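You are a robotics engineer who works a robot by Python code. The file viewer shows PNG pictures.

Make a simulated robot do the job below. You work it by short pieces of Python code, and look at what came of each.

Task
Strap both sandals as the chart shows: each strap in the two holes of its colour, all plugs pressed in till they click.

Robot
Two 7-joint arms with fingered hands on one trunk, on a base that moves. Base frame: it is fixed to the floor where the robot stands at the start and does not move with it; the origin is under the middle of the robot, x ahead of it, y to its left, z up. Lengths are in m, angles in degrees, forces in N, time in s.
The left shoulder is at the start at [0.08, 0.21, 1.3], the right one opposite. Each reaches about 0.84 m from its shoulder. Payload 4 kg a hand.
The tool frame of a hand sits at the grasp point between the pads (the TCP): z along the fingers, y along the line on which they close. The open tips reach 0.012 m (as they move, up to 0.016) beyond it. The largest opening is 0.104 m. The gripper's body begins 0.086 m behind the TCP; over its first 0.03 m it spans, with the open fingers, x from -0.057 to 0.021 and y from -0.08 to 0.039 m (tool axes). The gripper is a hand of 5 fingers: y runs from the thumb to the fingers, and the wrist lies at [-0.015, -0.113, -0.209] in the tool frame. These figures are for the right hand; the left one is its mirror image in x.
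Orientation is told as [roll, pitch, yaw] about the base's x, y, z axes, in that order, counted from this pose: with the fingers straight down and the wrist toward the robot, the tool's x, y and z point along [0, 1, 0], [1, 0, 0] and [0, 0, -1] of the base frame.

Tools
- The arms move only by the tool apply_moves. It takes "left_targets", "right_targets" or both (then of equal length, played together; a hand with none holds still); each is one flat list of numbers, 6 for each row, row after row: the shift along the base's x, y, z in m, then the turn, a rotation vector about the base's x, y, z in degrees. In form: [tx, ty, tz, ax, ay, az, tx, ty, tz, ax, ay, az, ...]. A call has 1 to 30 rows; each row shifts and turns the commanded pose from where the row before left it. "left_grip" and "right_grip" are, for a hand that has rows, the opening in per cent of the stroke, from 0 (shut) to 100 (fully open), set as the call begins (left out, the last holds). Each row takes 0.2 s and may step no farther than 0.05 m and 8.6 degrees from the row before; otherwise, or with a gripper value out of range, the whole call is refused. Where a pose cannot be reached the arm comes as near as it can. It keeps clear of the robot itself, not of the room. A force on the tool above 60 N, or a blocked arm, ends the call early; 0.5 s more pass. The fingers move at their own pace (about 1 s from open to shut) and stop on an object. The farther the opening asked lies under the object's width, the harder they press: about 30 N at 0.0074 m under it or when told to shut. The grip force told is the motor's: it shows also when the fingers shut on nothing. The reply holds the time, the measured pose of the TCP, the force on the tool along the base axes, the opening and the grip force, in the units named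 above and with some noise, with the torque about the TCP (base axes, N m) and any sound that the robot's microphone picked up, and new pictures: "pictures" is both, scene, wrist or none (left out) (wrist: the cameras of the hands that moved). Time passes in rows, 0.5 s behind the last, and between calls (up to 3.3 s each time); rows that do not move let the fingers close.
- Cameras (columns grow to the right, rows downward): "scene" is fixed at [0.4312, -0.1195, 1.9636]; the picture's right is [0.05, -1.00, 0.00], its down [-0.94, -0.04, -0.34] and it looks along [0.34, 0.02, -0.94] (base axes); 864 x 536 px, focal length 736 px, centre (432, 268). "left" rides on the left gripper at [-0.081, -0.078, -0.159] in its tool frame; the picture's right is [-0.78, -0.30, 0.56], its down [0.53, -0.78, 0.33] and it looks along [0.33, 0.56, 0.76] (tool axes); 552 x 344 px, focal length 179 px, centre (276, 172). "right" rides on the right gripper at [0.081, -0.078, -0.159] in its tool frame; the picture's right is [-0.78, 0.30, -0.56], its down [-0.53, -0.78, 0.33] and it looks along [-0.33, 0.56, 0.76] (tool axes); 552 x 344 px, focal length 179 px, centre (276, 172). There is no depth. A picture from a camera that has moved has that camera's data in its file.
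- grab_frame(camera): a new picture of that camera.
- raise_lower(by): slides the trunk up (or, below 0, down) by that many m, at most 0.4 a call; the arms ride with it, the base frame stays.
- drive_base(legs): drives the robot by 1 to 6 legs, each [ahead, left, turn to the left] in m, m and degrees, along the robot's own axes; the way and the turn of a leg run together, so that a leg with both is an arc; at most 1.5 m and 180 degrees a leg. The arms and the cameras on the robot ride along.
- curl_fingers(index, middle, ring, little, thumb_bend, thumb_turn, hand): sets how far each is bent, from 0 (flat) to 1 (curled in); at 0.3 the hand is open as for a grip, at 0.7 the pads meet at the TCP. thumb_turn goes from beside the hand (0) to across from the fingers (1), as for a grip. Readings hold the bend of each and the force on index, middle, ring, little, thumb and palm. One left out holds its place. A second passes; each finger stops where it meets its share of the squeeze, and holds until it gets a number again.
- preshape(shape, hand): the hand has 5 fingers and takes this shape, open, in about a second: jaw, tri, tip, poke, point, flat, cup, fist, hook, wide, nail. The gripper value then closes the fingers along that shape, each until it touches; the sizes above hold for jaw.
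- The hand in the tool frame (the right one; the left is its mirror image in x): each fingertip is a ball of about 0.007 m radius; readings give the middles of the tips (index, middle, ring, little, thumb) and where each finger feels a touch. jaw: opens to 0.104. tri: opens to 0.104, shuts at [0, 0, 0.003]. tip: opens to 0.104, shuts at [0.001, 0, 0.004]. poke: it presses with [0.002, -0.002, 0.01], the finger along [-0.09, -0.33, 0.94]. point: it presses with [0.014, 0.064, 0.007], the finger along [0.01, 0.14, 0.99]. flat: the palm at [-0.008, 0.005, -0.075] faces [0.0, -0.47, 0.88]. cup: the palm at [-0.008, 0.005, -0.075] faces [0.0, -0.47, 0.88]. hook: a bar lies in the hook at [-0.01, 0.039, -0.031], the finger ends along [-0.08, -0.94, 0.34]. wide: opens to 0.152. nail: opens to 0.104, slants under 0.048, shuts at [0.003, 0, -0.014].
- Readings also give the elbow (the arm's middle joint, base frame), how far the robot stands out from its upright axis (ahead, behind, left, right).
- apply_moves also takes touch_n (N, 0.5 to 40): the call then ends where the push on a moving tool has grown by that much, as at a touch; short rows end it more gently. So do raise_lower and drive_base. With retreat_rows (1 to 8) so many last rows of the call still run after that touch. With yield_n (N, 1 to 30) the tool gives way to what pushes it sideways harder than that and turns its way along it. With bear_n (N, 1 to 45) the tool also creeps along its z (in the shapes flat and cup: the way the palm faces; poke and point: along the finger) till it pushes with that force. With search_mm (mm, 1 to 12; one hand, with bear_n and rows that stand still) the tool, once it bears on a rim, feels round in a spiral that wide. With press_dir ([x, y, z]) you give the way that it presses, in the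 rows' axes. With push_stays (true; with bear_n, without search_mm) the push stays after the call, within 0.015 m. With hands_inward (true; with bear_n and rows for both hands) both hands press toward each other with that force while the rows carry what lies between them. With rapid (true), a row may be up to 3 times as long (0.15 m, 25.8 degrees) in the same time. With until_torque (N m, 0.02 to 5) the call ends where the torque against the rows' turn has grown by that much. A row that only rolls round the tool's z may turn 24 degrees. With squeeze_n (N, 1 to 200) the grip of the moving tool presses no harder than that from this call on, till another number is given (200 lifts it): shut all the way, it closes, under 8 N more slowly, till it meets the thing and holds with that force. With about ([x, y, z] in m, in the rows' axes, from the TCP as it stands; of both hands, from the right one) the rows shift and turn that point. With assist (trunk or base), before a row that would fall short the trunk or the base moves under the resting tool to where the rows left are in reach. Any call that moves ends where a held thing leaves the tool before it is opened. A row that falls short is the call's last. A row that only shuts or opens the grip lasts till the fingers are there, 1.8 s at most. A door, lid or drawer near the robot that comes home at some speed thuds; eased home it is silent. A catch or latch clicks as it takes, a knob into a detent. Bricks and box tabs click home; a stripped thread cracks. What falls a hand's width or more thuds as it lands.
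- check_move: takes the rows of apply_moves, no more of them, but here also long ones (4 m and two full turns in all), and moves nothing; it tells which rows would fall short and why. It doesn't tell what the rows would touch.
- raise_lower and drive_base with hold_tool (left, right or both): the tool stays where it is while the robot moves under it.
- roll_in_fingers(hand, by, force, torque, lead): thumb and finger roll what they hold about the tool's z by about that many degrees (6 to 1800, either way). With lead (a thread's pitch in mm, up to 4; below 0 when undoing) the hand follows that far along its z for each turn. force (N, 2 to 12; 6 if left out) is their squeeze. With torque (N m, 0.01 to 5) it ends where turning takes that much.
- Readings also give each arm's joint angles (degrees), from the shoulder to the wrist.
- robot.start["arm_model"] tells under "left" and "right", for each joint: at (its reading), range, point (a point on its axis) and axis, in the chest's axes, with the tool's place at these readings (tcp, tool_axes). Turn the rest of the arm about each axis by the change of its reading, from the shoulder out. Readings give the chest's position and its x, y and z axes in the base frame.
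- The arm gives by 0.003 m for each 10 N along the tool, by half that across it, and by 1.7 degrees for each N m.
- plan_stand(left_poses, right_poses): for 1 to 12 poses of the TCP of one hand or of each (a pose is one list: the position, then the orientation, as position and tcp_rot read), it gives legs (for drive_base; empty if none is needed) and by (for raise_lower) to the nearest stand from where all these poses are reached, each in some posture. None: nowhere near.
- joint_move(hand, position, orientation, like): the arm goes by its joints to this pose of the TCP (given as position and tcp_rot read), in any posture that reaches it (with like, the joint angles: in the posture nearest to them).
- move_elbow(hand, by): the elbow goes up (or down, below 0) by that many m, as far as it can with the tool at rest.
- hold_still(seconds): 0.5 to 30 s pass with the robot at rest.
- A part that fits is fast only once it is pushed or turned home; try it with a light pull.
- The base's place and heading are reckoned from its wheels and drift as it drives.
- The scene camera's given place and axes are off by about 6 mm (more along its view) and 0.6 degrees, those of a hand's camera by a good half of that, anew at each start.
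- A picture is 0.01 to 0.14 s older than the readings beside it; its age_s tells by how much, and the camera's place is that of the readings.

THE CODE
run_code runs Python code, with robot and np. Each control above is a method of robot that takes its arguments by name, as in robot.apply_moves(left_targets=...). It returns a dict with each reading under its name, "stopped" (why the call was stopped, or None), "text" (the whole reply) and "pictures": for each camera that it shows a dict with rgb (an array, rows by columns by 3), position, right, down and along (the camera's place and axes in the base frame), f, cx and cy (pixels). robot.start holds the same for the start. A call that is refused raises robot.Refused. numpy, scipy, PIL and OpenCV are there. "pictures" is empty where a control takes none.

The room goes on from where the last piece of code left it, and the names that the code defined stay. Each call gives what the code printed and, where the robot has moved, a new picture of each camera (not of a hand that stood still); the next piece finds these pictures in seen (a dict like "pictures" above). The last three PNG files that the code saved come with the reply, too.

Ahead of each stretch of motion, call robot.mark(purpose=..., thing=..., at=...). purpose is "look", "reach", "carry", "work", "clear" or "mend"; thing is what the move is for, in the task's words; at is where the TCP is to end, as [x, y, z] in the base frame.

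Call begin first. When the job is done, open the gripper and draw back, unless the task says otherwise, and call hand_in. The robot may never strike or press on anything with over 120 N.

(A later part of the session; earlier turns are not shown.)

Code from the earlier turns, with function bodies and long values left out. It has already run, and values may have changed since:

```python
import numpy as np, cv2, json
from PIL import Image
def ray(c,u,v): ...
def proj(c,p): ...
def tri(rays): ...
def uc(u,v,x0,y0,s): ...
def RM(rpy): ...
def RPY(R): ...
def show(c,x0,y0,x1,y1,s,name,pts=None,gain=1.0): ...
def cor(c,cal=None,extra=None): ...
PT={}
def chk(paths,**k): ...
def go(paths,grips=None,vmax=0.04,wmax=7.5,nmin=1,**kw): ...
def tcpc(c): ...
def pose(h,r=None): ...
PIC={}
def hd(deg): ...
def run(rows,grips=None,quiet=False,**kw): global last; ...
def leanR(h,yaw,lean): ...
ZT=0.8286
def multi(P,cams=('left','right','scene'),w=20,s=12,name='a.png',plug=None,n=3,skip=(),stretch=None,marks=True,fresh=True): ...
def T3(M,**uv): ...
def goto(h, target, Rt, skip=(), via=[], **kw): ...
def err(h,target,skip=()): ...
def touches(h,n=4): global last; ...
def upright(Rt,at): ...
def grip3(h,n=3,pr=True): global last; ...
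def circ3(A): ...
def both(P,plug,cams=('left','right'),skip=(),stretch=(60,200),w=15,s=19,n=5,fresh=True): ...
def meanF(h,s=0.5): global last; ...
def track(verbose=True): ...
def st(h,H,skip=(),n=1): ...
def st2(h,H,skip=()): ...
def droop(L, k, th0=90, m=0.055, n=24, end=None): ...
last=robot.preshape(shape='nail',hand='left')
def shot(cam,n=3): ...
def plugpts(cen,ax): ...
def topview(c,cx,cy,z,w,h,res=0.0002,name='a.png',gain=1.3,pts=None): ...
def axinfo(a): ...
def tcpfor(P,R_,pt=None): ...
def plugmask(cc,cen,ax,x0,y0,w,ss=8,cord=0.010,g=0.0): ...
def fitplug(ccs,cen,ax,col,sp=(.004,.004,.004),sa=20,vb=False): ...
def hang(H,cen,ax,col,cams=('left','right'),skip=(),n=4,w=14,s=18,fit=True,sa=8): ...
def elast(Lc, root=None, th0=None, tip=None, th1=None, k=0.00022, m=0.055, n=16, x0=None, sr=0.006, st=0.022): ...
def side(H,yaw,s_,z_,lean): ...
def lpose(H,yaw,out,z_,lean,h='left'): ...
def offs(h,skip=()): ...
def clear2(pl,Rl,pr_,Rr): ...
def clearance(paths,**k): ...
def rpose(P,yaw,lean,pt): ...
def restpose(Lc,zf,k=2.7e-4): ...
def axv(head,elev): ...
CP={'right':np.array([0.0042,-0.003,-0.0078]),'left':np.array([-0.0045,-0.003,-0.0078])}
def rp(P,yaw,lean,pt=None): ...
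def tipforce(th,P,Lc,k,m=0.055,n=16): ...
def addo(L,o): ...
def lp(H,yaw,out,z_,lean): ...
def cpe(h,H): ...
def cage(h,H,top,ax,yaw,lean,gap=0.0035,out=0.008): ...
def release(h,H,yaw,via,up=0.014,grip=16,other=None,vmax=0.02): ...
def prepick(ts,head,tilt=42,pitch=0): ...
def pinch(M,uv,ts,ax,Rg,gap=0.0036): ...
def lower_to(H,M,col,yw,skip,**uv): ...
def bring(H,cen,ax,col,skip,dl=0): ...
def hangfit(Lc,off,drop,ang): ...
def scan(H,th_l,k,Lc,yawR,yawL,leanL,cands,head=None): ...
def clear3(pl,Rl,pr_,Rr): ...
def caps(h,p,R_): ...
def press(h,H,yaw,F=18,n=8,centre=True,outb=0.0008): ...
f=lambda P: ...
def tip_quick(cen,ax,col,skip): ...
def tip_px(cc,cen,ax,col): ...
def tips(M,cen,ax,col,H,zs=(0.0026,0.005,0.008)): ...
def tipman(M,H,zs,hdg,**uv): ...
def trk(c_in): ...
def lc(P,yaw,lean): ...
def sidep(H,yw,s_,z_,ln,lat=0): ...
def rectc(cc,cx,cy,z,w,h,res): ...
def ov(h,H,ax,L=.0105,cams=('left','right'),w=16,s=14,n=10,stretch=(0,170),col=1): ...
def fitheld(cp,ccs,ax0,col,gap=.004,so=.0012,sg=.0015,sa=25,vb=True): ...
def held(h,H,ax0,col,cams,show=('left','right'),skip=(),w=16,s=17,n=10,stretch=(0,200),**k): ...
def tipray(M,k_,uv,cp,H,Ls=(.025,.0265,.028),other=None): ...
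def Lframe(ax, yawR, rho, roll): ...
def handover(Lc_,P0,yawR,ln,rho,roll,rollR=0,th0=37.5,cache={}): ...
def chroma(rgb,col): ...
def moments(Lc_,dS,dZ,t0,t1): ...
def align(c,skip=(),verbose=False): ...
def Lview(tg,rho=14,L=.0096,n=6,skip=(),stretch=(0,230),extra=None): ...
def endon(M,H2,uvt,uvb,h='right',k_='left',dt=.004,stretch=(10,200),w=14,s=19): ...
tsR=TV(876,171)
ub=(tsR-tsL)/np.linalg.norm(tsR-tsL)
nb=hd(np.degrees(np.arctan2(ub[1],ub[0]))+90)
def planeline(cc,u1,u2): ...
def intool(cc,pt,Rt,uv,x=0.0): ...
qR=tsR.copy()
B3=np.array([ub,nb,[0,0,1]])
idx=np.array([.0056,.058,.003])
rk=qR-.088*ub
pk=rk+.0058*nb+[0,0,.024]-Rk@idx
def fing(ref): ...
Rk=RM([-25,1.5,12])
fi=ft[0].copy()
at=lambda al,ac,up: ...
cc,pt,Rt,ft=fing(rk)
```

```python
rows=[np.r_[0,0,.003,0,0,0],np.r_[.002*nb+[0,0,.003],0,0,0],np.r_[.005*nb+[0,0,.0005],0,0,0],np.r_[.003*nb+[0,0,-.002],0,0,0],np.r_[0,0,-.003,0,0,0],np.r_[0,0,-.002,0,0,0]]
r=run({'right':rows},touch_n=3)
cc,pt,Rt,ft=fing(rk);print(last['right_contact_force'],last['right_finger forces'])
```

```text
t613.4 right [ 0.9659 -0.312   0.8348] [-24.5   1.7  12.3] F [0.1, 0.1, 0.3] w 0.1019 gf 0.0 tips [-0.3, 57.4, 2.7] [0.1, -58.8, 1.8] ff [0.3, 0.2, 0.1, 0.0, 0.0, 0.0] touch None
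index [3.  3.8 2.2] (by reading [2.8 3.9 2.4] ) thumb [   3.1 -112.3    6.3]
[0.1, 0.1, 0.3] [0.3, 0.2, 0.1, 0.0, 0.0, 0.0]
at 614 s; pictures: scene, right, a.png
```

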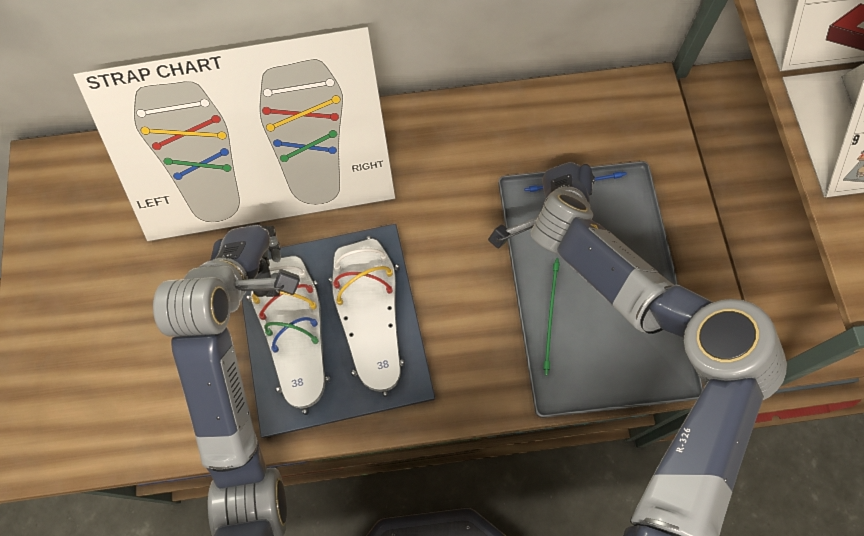

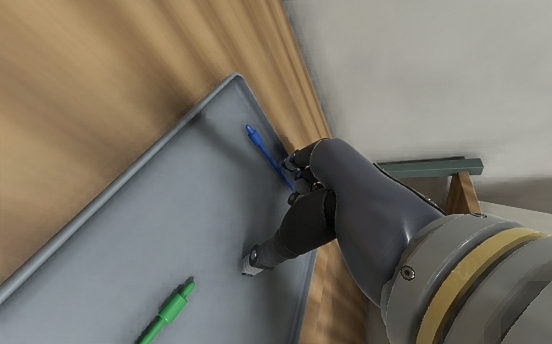

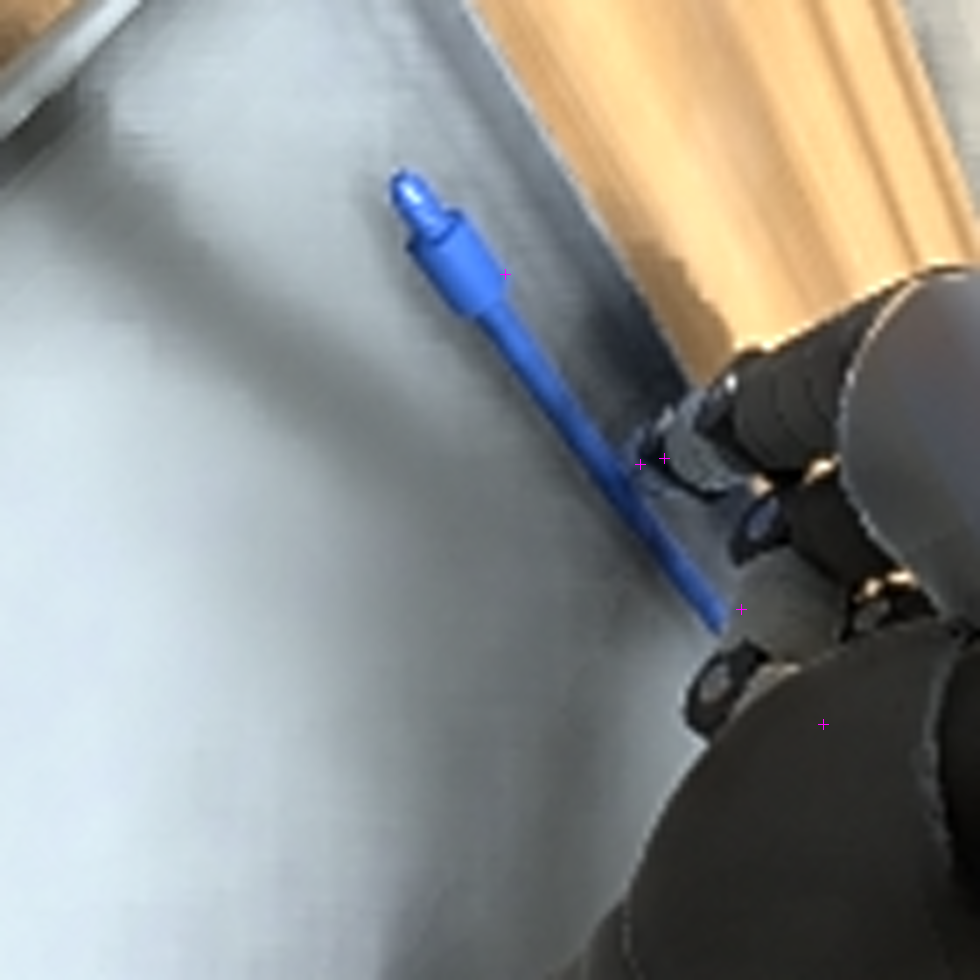

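```python
p,Rc=pose('right')
pth=[(p+.015*ub+[0,0,.0006],Rc),(p+.031*ub-.002*nb+[0,0,.0006],Rc),(p+.036*ub-.012*nb+[0,0,.0006],Rc),(p+.036*ub-.032*nb+[0,0,.0006],Rc)]
r=go({'right':pth},vmax=0.007,touch_n=6)
cc,pt,Rt,ft=fing(rk);print(last['right_contact_force'],last['right_finger forces'])
c,_=shot('scene',8);cs=cor(c);TV=topview(c,1.0,-0.33,ZT+.001,0.24,0.12,res=0.0002,gain=1.3,name='b.png')
```

```text
t616.6 right [ 0.9428 -0.3545  0.8373] [-24.6   1.6  12.2] F [1.0, 0.4, -0.4] w 0.1019 gf 0.0 tips [-0.3, 57.4, 2.7] [0.1, -58.8, 1.8] ff [0.0, 0.0, 0.1, 0.0, 0.1, 0.0] touch None
index [ 39.7 -27.2   4.7] (by reading [ 38.1 -27.6   3.8] ) thumb [  39.9 -143.3    8.6]
[1.0, 0.4, -0.4] [0.0, 0.0, 0.1, 0.0, 0.1, 0.0]
at 618 s; pictures: scene, right, a.png, b.png
```

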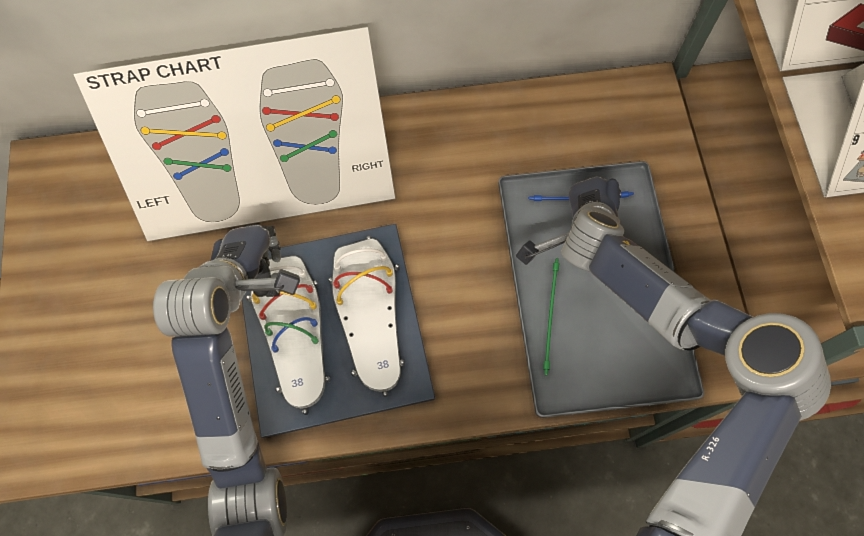

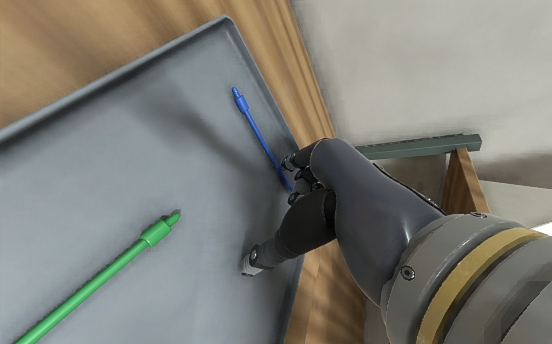

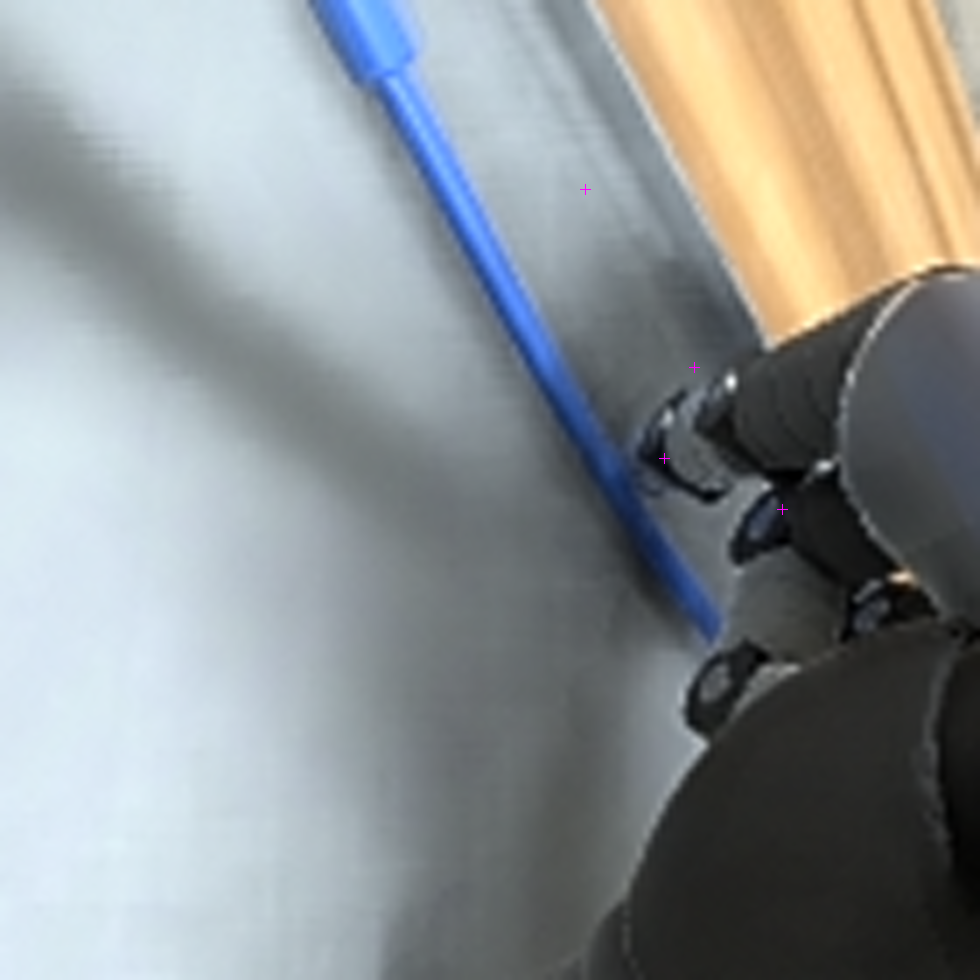

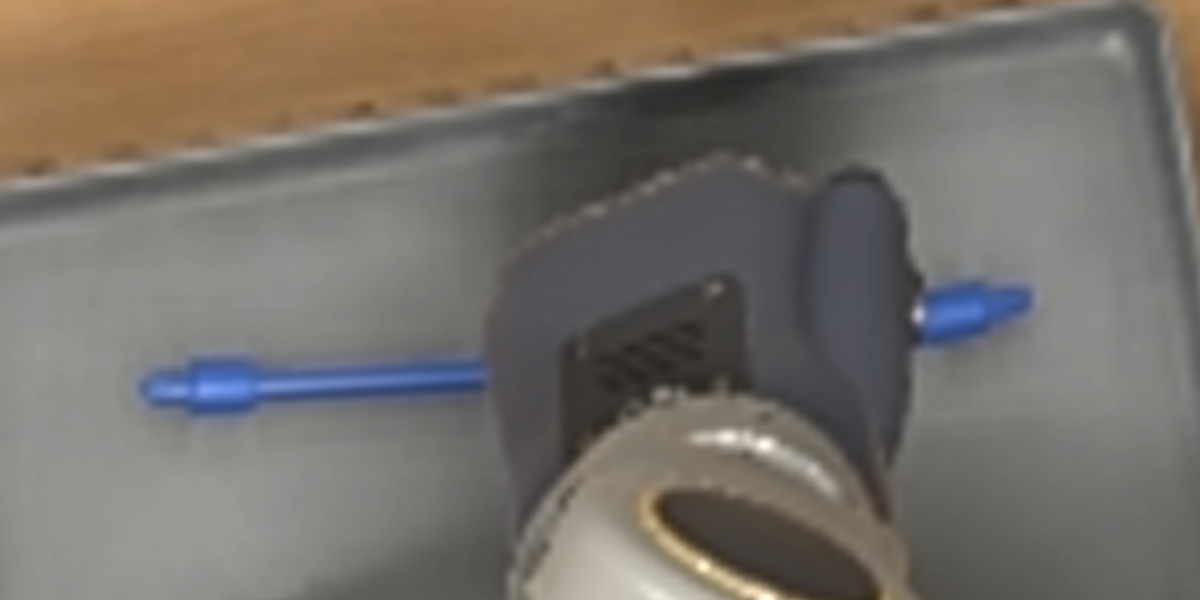

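```python
ts=TV(923,318);print(ts)
pg,Rg,ax=prepick(ts-[.002,0,0],-82,42,0)
p,Rc=pose('right')
robot.mark(purpose='reach',thing='blue strap (for the right sandal)',at=pg.tolist())
r=go({'right':[(p+[.003,0,.014],Rc),(p+[.016,-.012,.028],RM([-31,1,11])),(pg+[-.008,.004,.028],RM([-40,0,9])),(pg+[0,0,.016],Rg)]},grips={'right':14},vmax=0.012)
cen=ts+.006*ax
M=both(cen,(cen,ax),cams=('right',),stretch=None,w=22,s=13)
c,_=shot('scene',8);cs2=cor(c);TV2=topview(c,1.0,-0.33,ZT+.001,0.24,0.12,res=0.0002,gain=1.3,name='b.png')
```

```text
[ 0.9964 -0.3946  0.8296]
t620.7 right [ 0.9981 -0.3973  0.8416] [-41.9  -0.1   8.1] F [-0.8, 0.5, 1.0] w 0.0153 gf 0.0 tips [2.2, 14.2, -13.2] [3.2, -16.0, -14.8] ff [0.0, 0.1, 0.1, 0.0, 0.0, 0.0] touch None
(right: not aligned)
(right: not aligned)
at 626 s; pictures: scene, right, a.png, b.png
```

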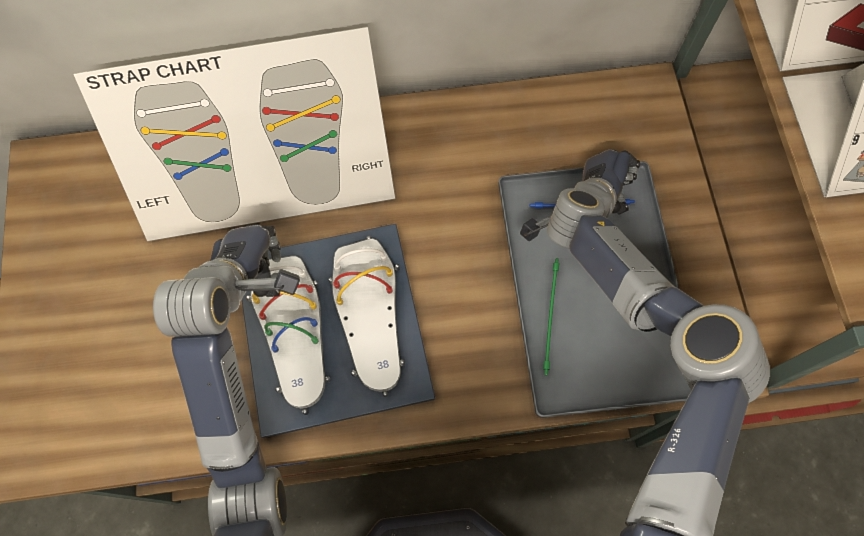

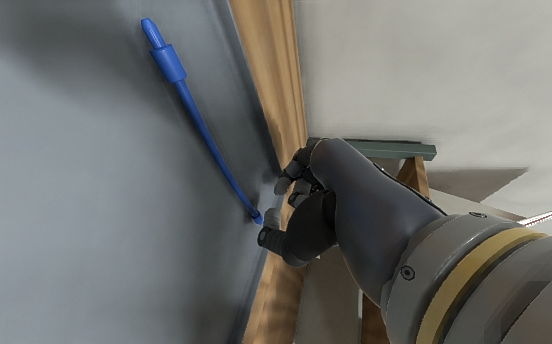

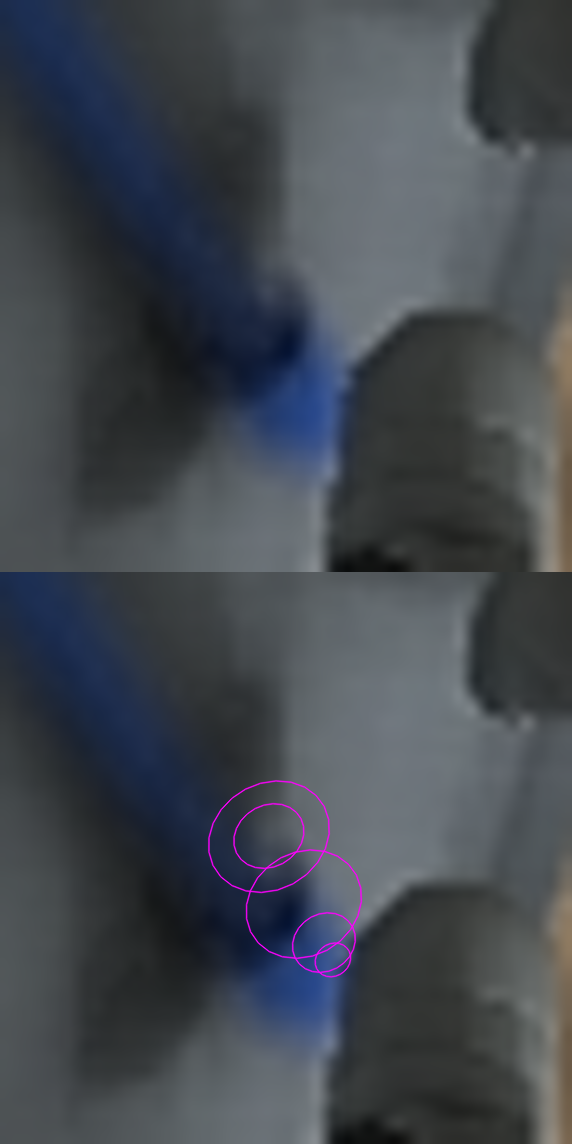

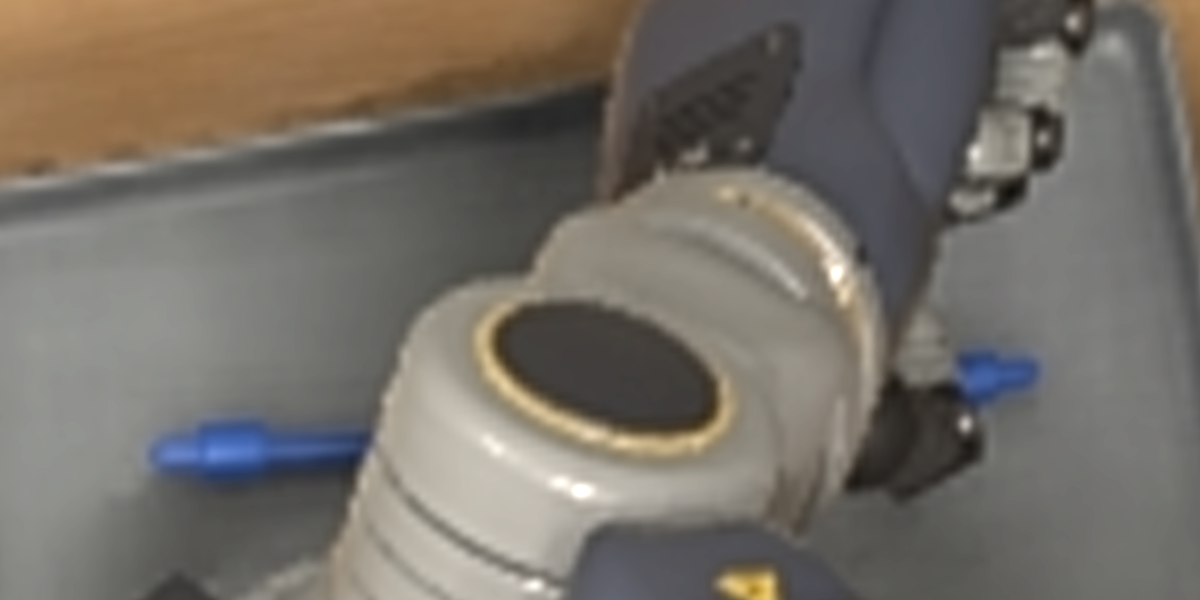

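```python
def bluepos():
    c,_=shot('scene',1);cc=cor(c);im,P_=rectc(cc,0.97,-0.33,ZT+.001,0.24,0.16,0.0004);m=chroma(im,'blue')
    L=m*(P_[...,1]>-0.275);return (L[...,None]*P_).sum((0,1))/L.sum()
for i in range(6):print(bluepos().round(4))
c,_=shot('scene',6);cs=cor(c);TV=topview(c,0.98,-0.33,ZT+.001,0.24,0.12,res=0.0002,gain=1.3,name='b.png')
M=multi(ts+[-.015,0,0],cams=('right',),w=28,s=12,n=4,marks=False,stretch=(0,170))
```

```text
[ 0.9694 -0.2578  0.8296]
[ 0.9695 -0.2578  0.8296]
[ 0.9695 -0.2578  0.8296]
[ 0.9695 -0.258   0.8296]
[ 0.9694 -0.2578  0.8296]
[ 0.9694 -0.2578  0.8296]
(right: not aligned)
at 626 s; pictures: b.png, a.png
```

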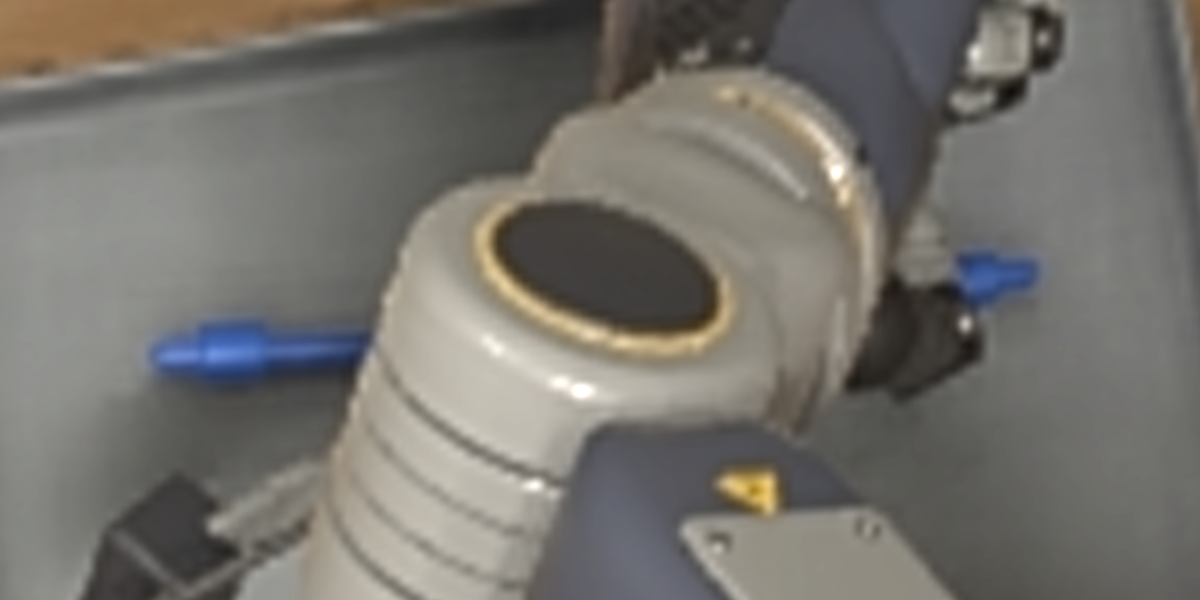

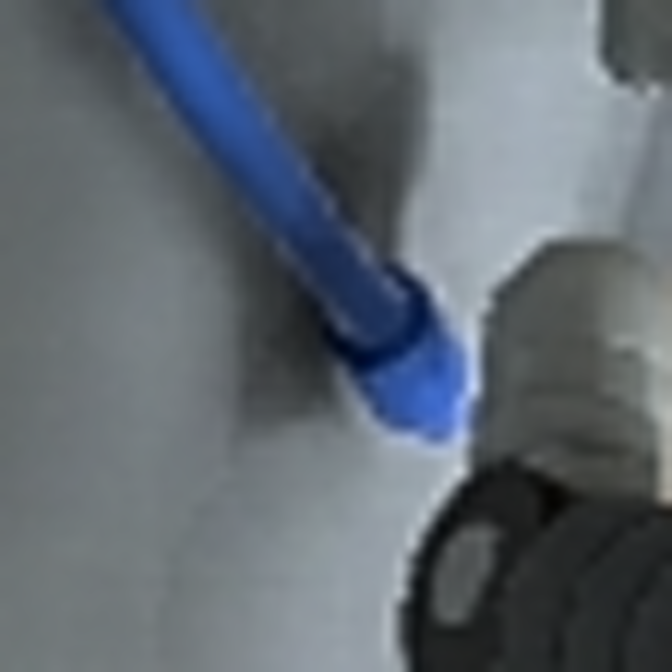

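```python
ts=TV(935,284);_,Rg,ax=prepick(ts,-82,42,0)
top,e=tri([ray(M['right'],*uc(378,315,*M['right']['crop'])),ray(cs,*proj(cs,ts))]);print(ts,top,e)
tg=top-.0034*ax;pg=tg-Rg@CP['right'];p,Rc=pose('right')
r=go({'right':[(pg+[.003,0,.012],Rg),(pg+[0,0,.005],Rg),(pg,Rg)]},vmax=0.006,touch_n=2.0)
c,_=shot('right',6);im=show(dict(c,rgb=np.clip(c['rgb']*1.7,0,255)),250,178,298,226,13,'a.png')
```

```text
[ 0.9832 -0.397   0.8296] [ 0.9842 -0.3967  0.83  ] [0.0011, 0.0011]
t627.2 right [ 0.987  -0.4003  0.8245] [-42.1   0.4   7.9] F [-1.2, 0.3, 0.4] w 0.0153 gf 0.1 tips [3.9, 15.3, -13.5] [3.2, -16.0, -14.8] ff [0.0, 0.0, 0.1, 0.0, 0.0, 0.0] touch None
at 627 s; pictures: scene, right, a.png
```

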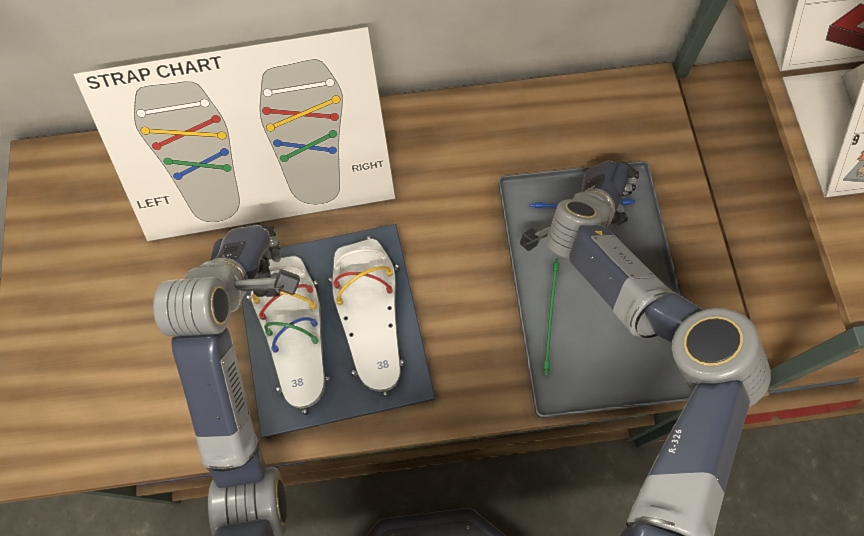

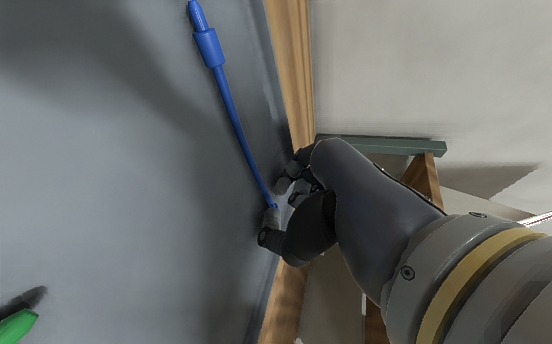

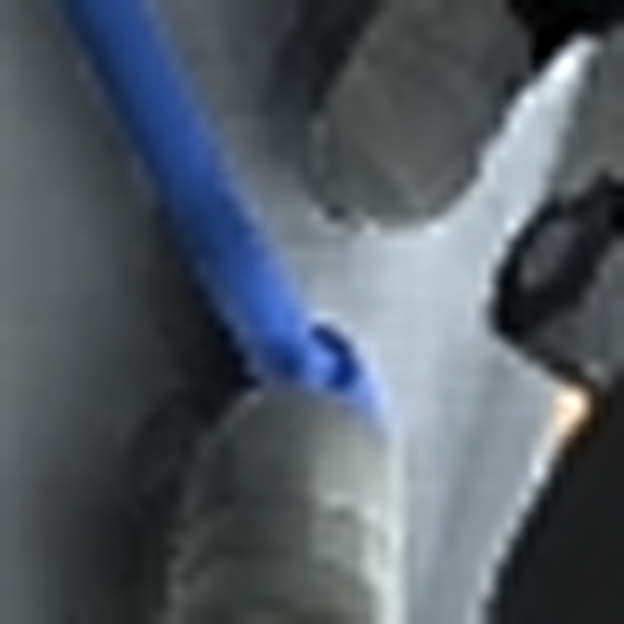

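```python
r=run({'right':[[0]*6]*3},grips={'right':0},squeeze_n=3.5)
ft=np.array(last['right_fingertips']);print('tips apart',(ft[0,1]-ft[4,1])*1e3)
H=PT['Bl4'];H2=PT['Br5'];P0=H+[-.004,-0.004,.072]
if last['right_gripper_width']<.002 and 14<(ft[0,1]-ft[4,1])*1e3<17.5:
    p,Rc=pose('right')
    robot.mark(purpose='carry',thing='blue strap to the right sandal',at=(P0+[.02,-.09,.06]).tolist())
    r=go({'right':[(p+[0,0,.012],Rc),(p-0.008*ax+[-.002,0,.042],Rc)]},vmax=0.015)
    ft=np.array(last['right_fingertips']);print('tips apart',(ft[0,1]-ft[4,1])*1e3)
print(H,H2,PT['Bl3'],PT['Bl5'],PT['Br4'])
for rho in (14,20):
  for ln in (10,20,28):
    out=[]
    for rr in (0,10,20,30,40):
        L_,R_,a_=handover(0.133,P0,15,ln,rho,0,rr,th0=30);out.append('%d: %.3f %s'%(rr,clear2(*L_,*R_),RPY(R_[1]).round()))
    print(rho,ln,axinfo(a_),RPY(L_[1]).round(),R_[0].round(3),' | '.join(out))
```

```text
t628.9 right [ 0.987  -0.4003  0.8246] [-42.1   0.4   7.9] F [0.05, -0.04, 0.22] w 0.0001 gf 2.9 tips [4.1, 5.3, -13.0] [3.3, -10.4, -14.9] ff [0.1, 0.0, 0.0, 0.0, 0.3, 0.0] touch None
tips apart 15.7
t630.0 right [ 0.9818 -0.3919  0.8663] [-42.1   0.4   7.9] F [0.8, 1.2, -0.1] w 0.0001 gf 3.3 tips [4.1, 5.3, -13.0] [3.3, -10.4, -14.9] ff [0.0, 0.0, 0.1, 0.0, 0.2, 0.1] touch None
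tips apart 15.7
[0.7488 0.0461 0.851 ] [ 0.741  -0.0246  0.851 ] [0.7745 0.0574 0.851 ] [0.7229 0.0349 0.851 ] [ 0.7692 -0.0211  0.851 ]
14 10 heading 105 elev -66 [10. -0. 15.] [ 0.769 -0.046  0.983] 0: -0.023 [10.  0. 15.] | 10: -0.006 [10.  6. 23.] | 20: 0.011 [12. 12. 31.] | 30: 0.028 [14. 18. 39.] | 40: 0.033 [17. 23. 48.]
14 20 heading 105 elev -63 [13.  0. 15.] [ 0.769 -0.048  0.973] 0: -0.010 [20.  0. 15.] | 10: 0.007 [20.  5. 24.] | 20: 0.024 [21.  9. 33.] | 30: 0.039 [23. 14. 42.] | 40: 0.034 [26. 18. 52.]
14 28 heading 105 elev -61 [15.  0. 15.] [ 0.77  -0.049  0.965] 0: 0.002 [28.  0. 15.] | 10: 0.019 [28.  3. 24.] | 20: 0.035 [29.  7. 34.] | 30: 0.040 [31. 10. 43.] | 40: 0.035 [32. 13. 53.]
20 10 heading 105 elev -66 [ 4.  0. 15.] [ 0.769 -0.046  0.983] 0: -0.012 [10.  0. 15.] | 10: 0.006 [10.  6. 23.] | 20: 0.023 [12. 12. 31.] | 30: 0.039 [14. 18. 39.] | 40: 0.040 [17. 23. 48.]
20 20 heading 105 elev -63 [ 7.  0. 15.] [ 0.769 -0.048  0.973] 0: 0.005 [20.  0. 15.] | 10: 0.022 [20.  5. 24.] | 20: 0.038 [21.  9. 33.] | 30: 0.047 [23. 14. 42.] | 40: 0.042 [26. 18. 52.]
20 28 heading 105 elev -61 [ 9.  0. 15.] [ 0.77  -0.049  0.965] 0: 0.014 [28.  0. 15.] | 10: 0.029 [28.  3. 24.] | 20: 0.044 [29.  7. 34.] | 30: 0.048 [31. 10. 43.] | 40: 0.042 [32. 13. 53.]
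at 630 s; pictures: scene, right
```

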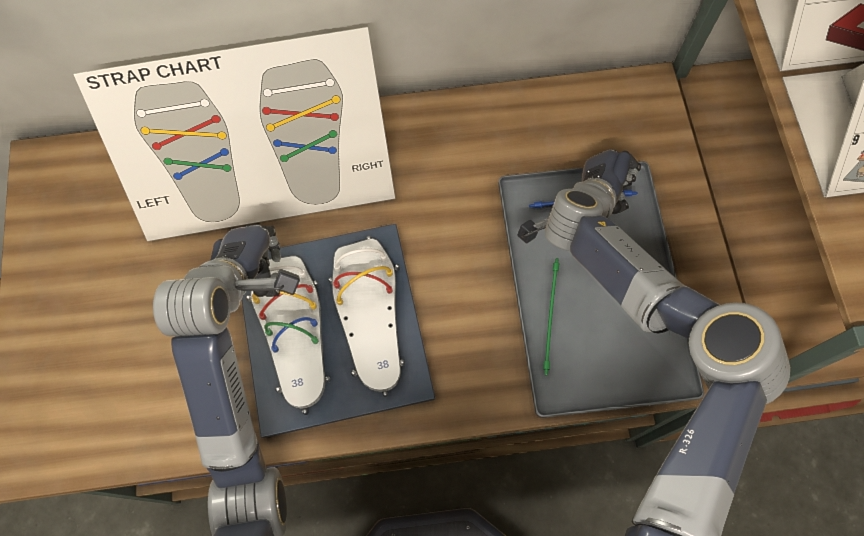

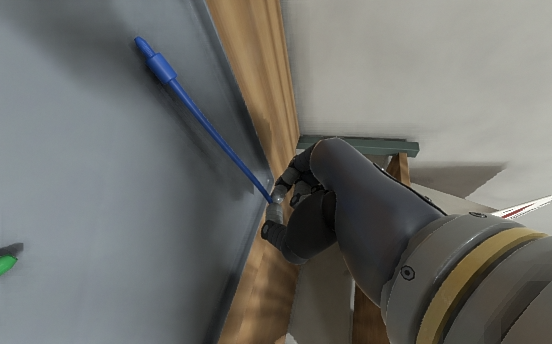

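```python
P0=H+[0.006,0.002,.08]
L_,R_,a_=handover(0.133,P0,20,25,16,0,20,th0=27);print(RPY(R_[1]),R_[0],clear2(*L_,*R_))
pR=[rp([0.972,-0.365,0.95],12,-36),rp([0.92,-0.28,1.02],20,-18),(R_[0]+[0.035,-0.11,.055],RM([8,4,31])),(R_[0]+[0.004,-0.028,.032],RM([21,7,37])),R_]
Ls=(L_[0]+0.062*hd(118)+[-0.008,0,.03],leanR('left',24,8))
pL=[Ls]
chk({'right':pR,'left':pL},vmax=0.03,wmax=6);cl_=clearance({'right':pR,'left':pL},vmax=0.03,wmax=6);print(cl_);assert cl_.min()>.03
r=go({'right':pR,'left':pL},vmax=0.03,wmax=6)
ft=np.array(last['right_fingertips']);print('tips apart',(ft[0,1]-ft[4,1])*1e3)
for i in range(6):shot('scene',1)
M=multi(P0+.01*a_,cams=('left','right','scene'),w=35,s=7,n=5,marks=True)
```

```text
[26.2541  7.6799 38.5227] [ 0.7885 -0.0393  0.9795] 0.03646809932976931
right 18 rows; model err 0.0001 q end [ 26.  73. -69.  74.  81. -70.  24.] elbow [ 0.62 -0.42  1.09]
left 18 rows; model err 0.0 q end [  29.   42.  -48.  109.   16. -101.   46.] elbow [0.42 0.23 0.95]
every row is in reach
left fingertips at the last pose, as now bent (base frame): [[0.735, 0.115, 0.97], [0.71, 0.122, 1.002], [0.7, 0.136, 1.007], [0.695, 0.146, 1.012], [0.705, 0.103, 0.971]]
right fingertips at the last pose, as now bent (base frame): [[0.796, -0.037, 0.993], [0.81, -0.063, 1.024], [0.819, -0.079, 1.024], [0.826, -0.089, 1.024], [0.785, -0.048, 0.996]]
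[0.324 0.321 0.315 0.31  0.295 0.274 0.252 0.232 0.217 0.203 0.19  0.178 0.167 0.157 0.142 0.125 0.11  0.094 0.088]
t634.7 right [ 0.7881 -0.0405  0.9818] [26.3  7.6 38. ] F [1.6, 0.5, -0.4] w 0.0001 gf 2.7 tips [4.1, 5.3, -13.0] [3.3, -10.4, -14.9] ff [0.0, 0.0, 0.0, 0.0, 0.9, 0.0] touch [None, None, None, None, [-0.5, -5.6, -5.8]]
t634.7 left [0.7192 0.1097 0.9555] [-7.7  0.1 23.8] F [-1.1, -0.4, 0.3] w 0.0167 gf 0.0 tips [-3.1, 16.9, -14.0] [-1.5, -15.7, -14.7] ff [0.1, 0.0, 0.1, 0.0, 0.0, 0.0] touch None
tips apart 15.7
at 635 s; pictures: scene, right, left, a.png
```

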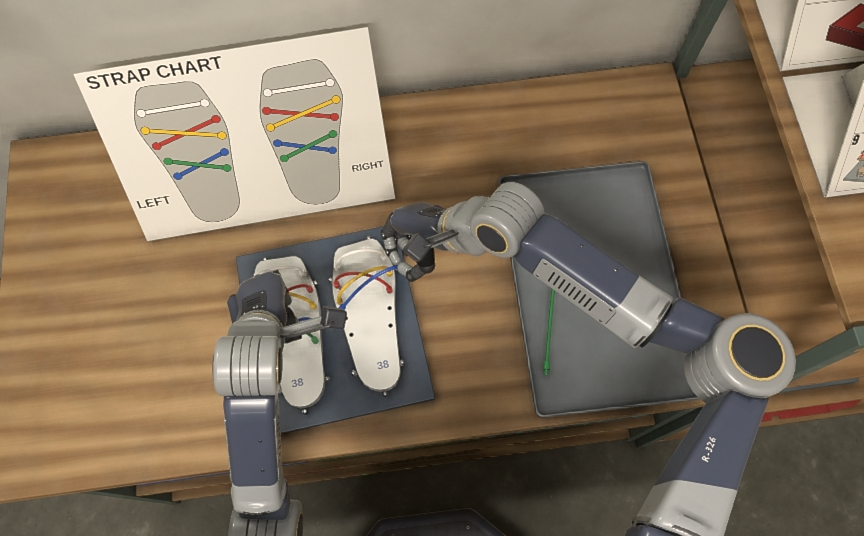

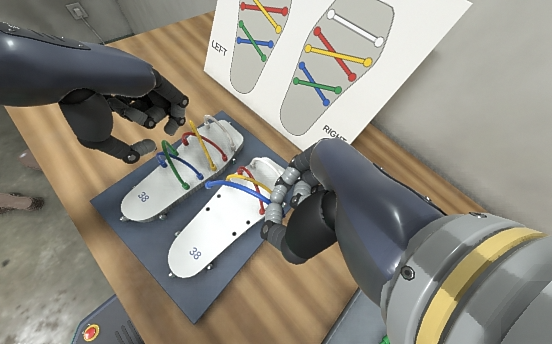

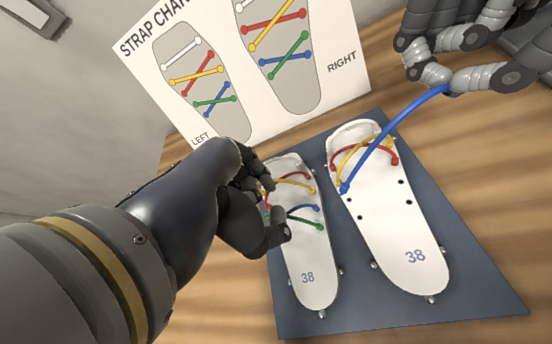

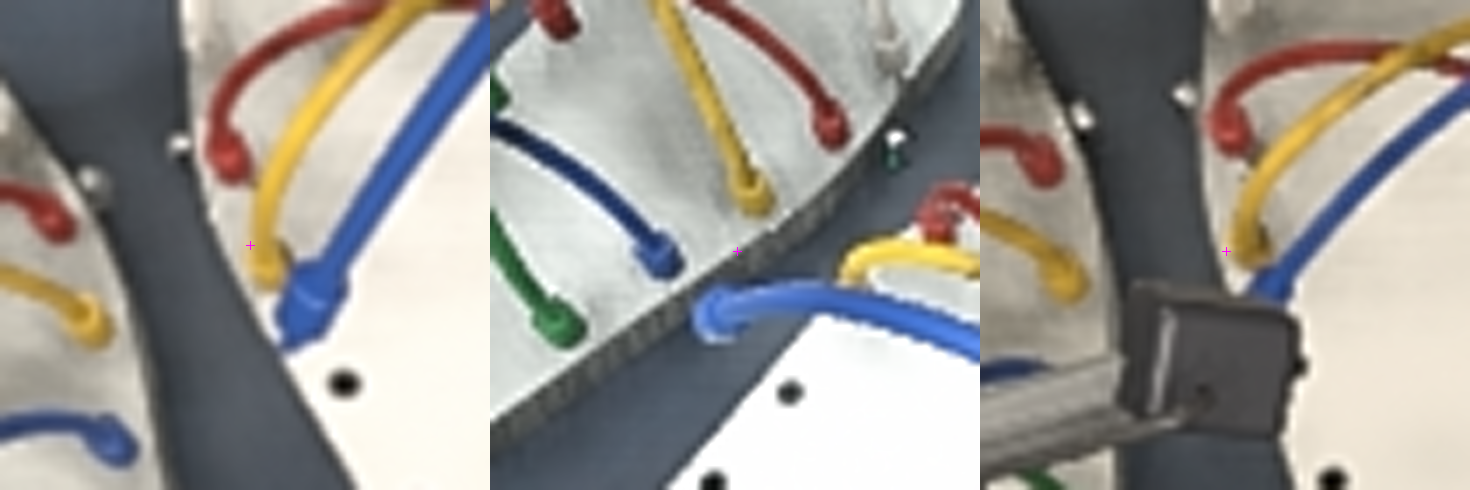

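```python
q,e=T3(M,left=(311,298),right=(718,313));print(q,e)
cen,ax,M=hang(H,q,axv(122,-63),'blue',cams=('left','right'),s=18,sa=12,n=8)
pin=H+cpe('right',H);print('top-pinch',cen-.006*ax-pin)
```

```text
[0.7442 0.044  0.9181] [0.0002, 0.0002]
grow [-1.32 -0.74] cost 176.0
[0.7452 0.0443 0.9159] heading 125 elev -55 tip-H [-8.7  5.7 51.8] top [-1.6 -4.6 69.9]
top-pinch [-0.0409  0.0825 -0.07  ]
at 635 s; pictures: a.png
```

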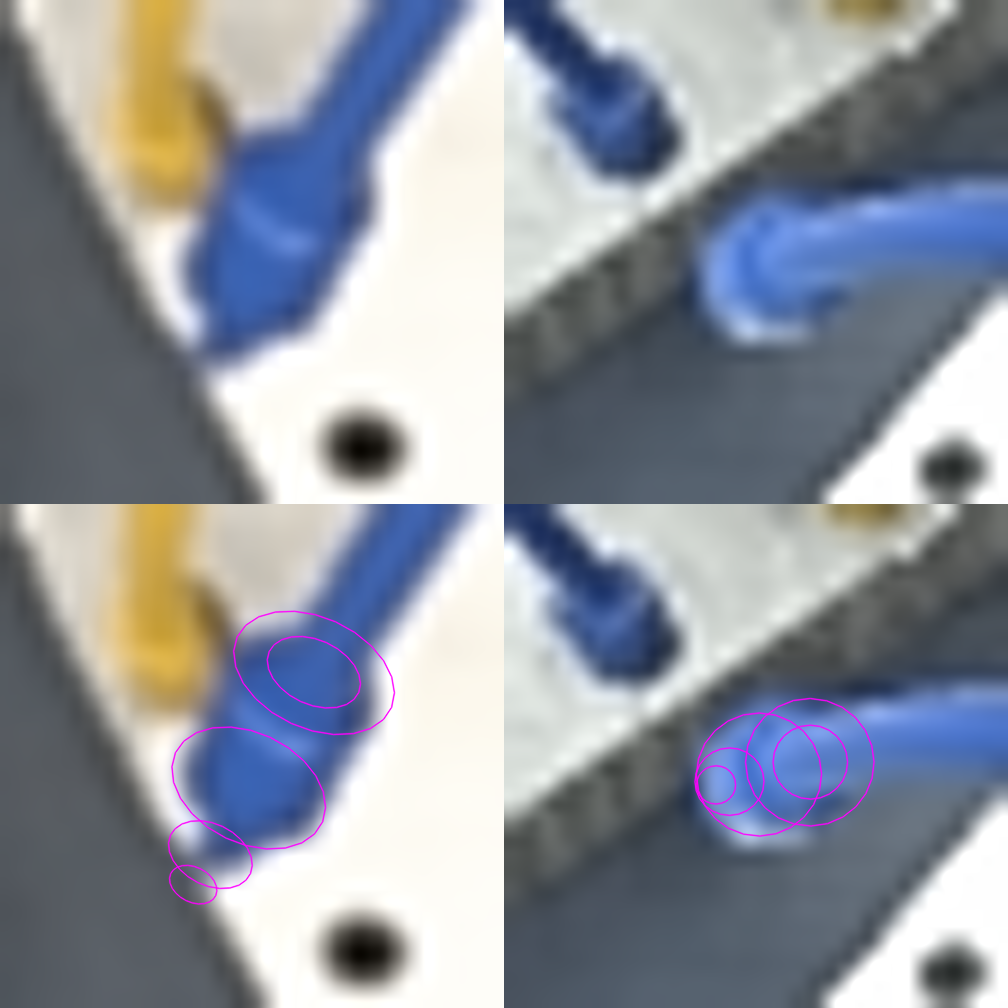

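```python
qt,e=T3(M,left=(298,188),right=(787,260));qb,e2=T3(M,left=(257,276),right=(764,278));print((qt-H)*1000,e,(qb-H)*1000,e2,np.linalg.norm(qb-qt))
o_=tipray(M,'left',(212,358),qt,H,Ls=(.0215,),other='right')
ax=o_[0][1];top=qt
M=both(top+.01*ax,(top+.006*ax,ax),stretch=None,w=14,s=18,fresh=False);print(top-pin,np.linalg.norm(top-pin))
```

```text
[-3.013  -3.7057 69.8926] [0.0002, 0.0002] [-5.3001  0.2579 60.226 ] [0.0002, 0.0002] 0.01069504274173673
0.0215 tip-H [-7.5  4.8 50.7] heading 118 elev -63 [741. 286.]
[-0.0424  0.0833 -0.07  ] 0.11677789890212269
at 635 s; pictures: a.png
```

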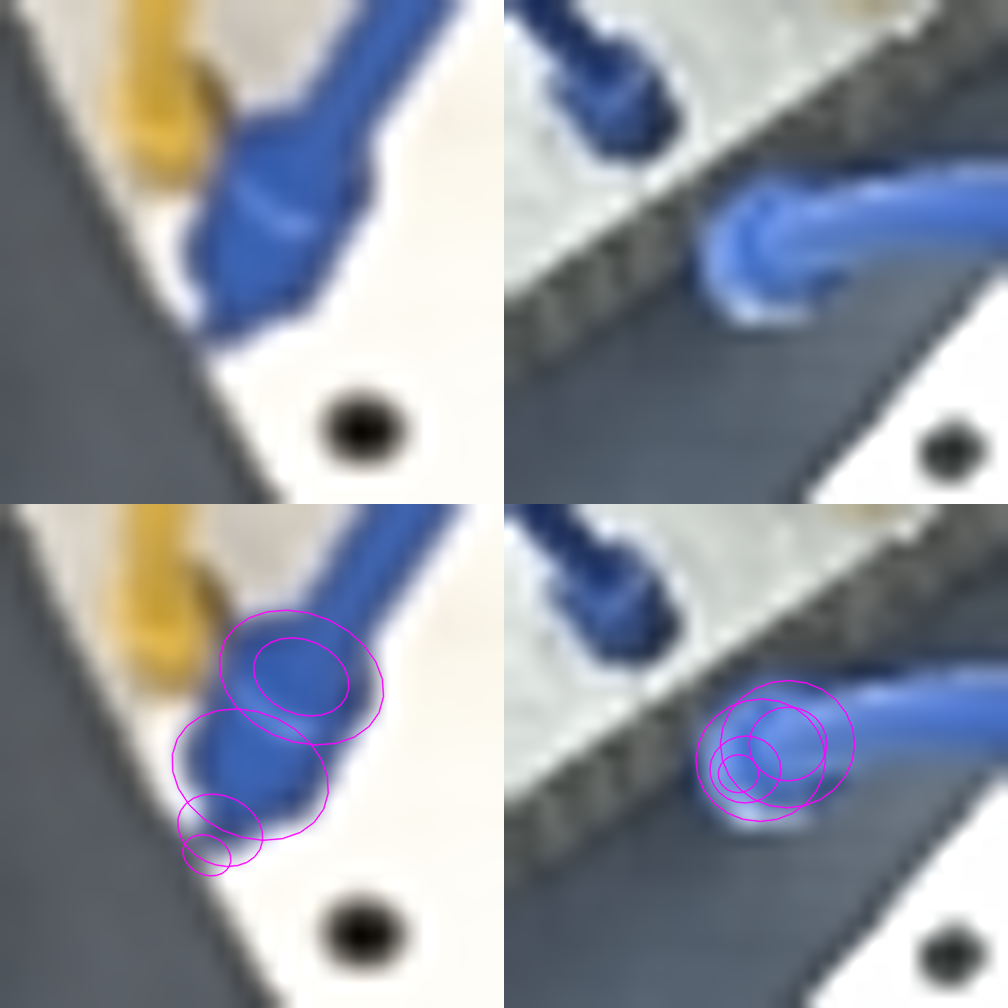

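```python
ax=axv(118,-64);tg=top-.0032*ax
RL=Lframe(ax,28,16,0);oL=offs('left');od=RL@np.array([1.,0,0]);print(RPY(RL),oL)
pLg=[(tg-RL@CP['left']+.042*od+[0,0,.014]+oL,Lframe(ax,27,23,0)),(tg-RL@CP['left']+.016*od+[0,0,.002]+oL,RL),(tg-RL@CP['left']+oL,RL)]
cl_=clearance({'left':pLg},vmax=0.012,wmax=4);print(cl_);assert cl_.min()>.012
robot.mark(purpose='reach',thing='blue strap: hanging plug, with the left hand',at=pLg[-1][0].tolist())
r=go({'left':pLg},vmax=0.012,wmax=4)
M,cp,Rt=Lview(tg,rho=16)
```

```text
[10.  0. 28.] [-0.0007 -0.      0.001 ]
[0.088 0.08  0.066 0.058 0.056 0.051 0.036 0.029 0.027]
t636.8 left [0.7465 0.0477 0.918 ] [ 9.8 -0.2 28. ] F [0.8, -0.2, -0.9] w 0.0167 gf 0.0 tips [-3.1, 16.9, -14.0] [-1.5, -15.7, -14.7] ff [0.0, 0.0, 0.0, 0.1, 0.0, 0.0] touch None
cp-target [-0.3 -1.   1. ] tool [-0.5 -0.7 -1.1]
at 637 s; pictures: scene, left, a.png
```

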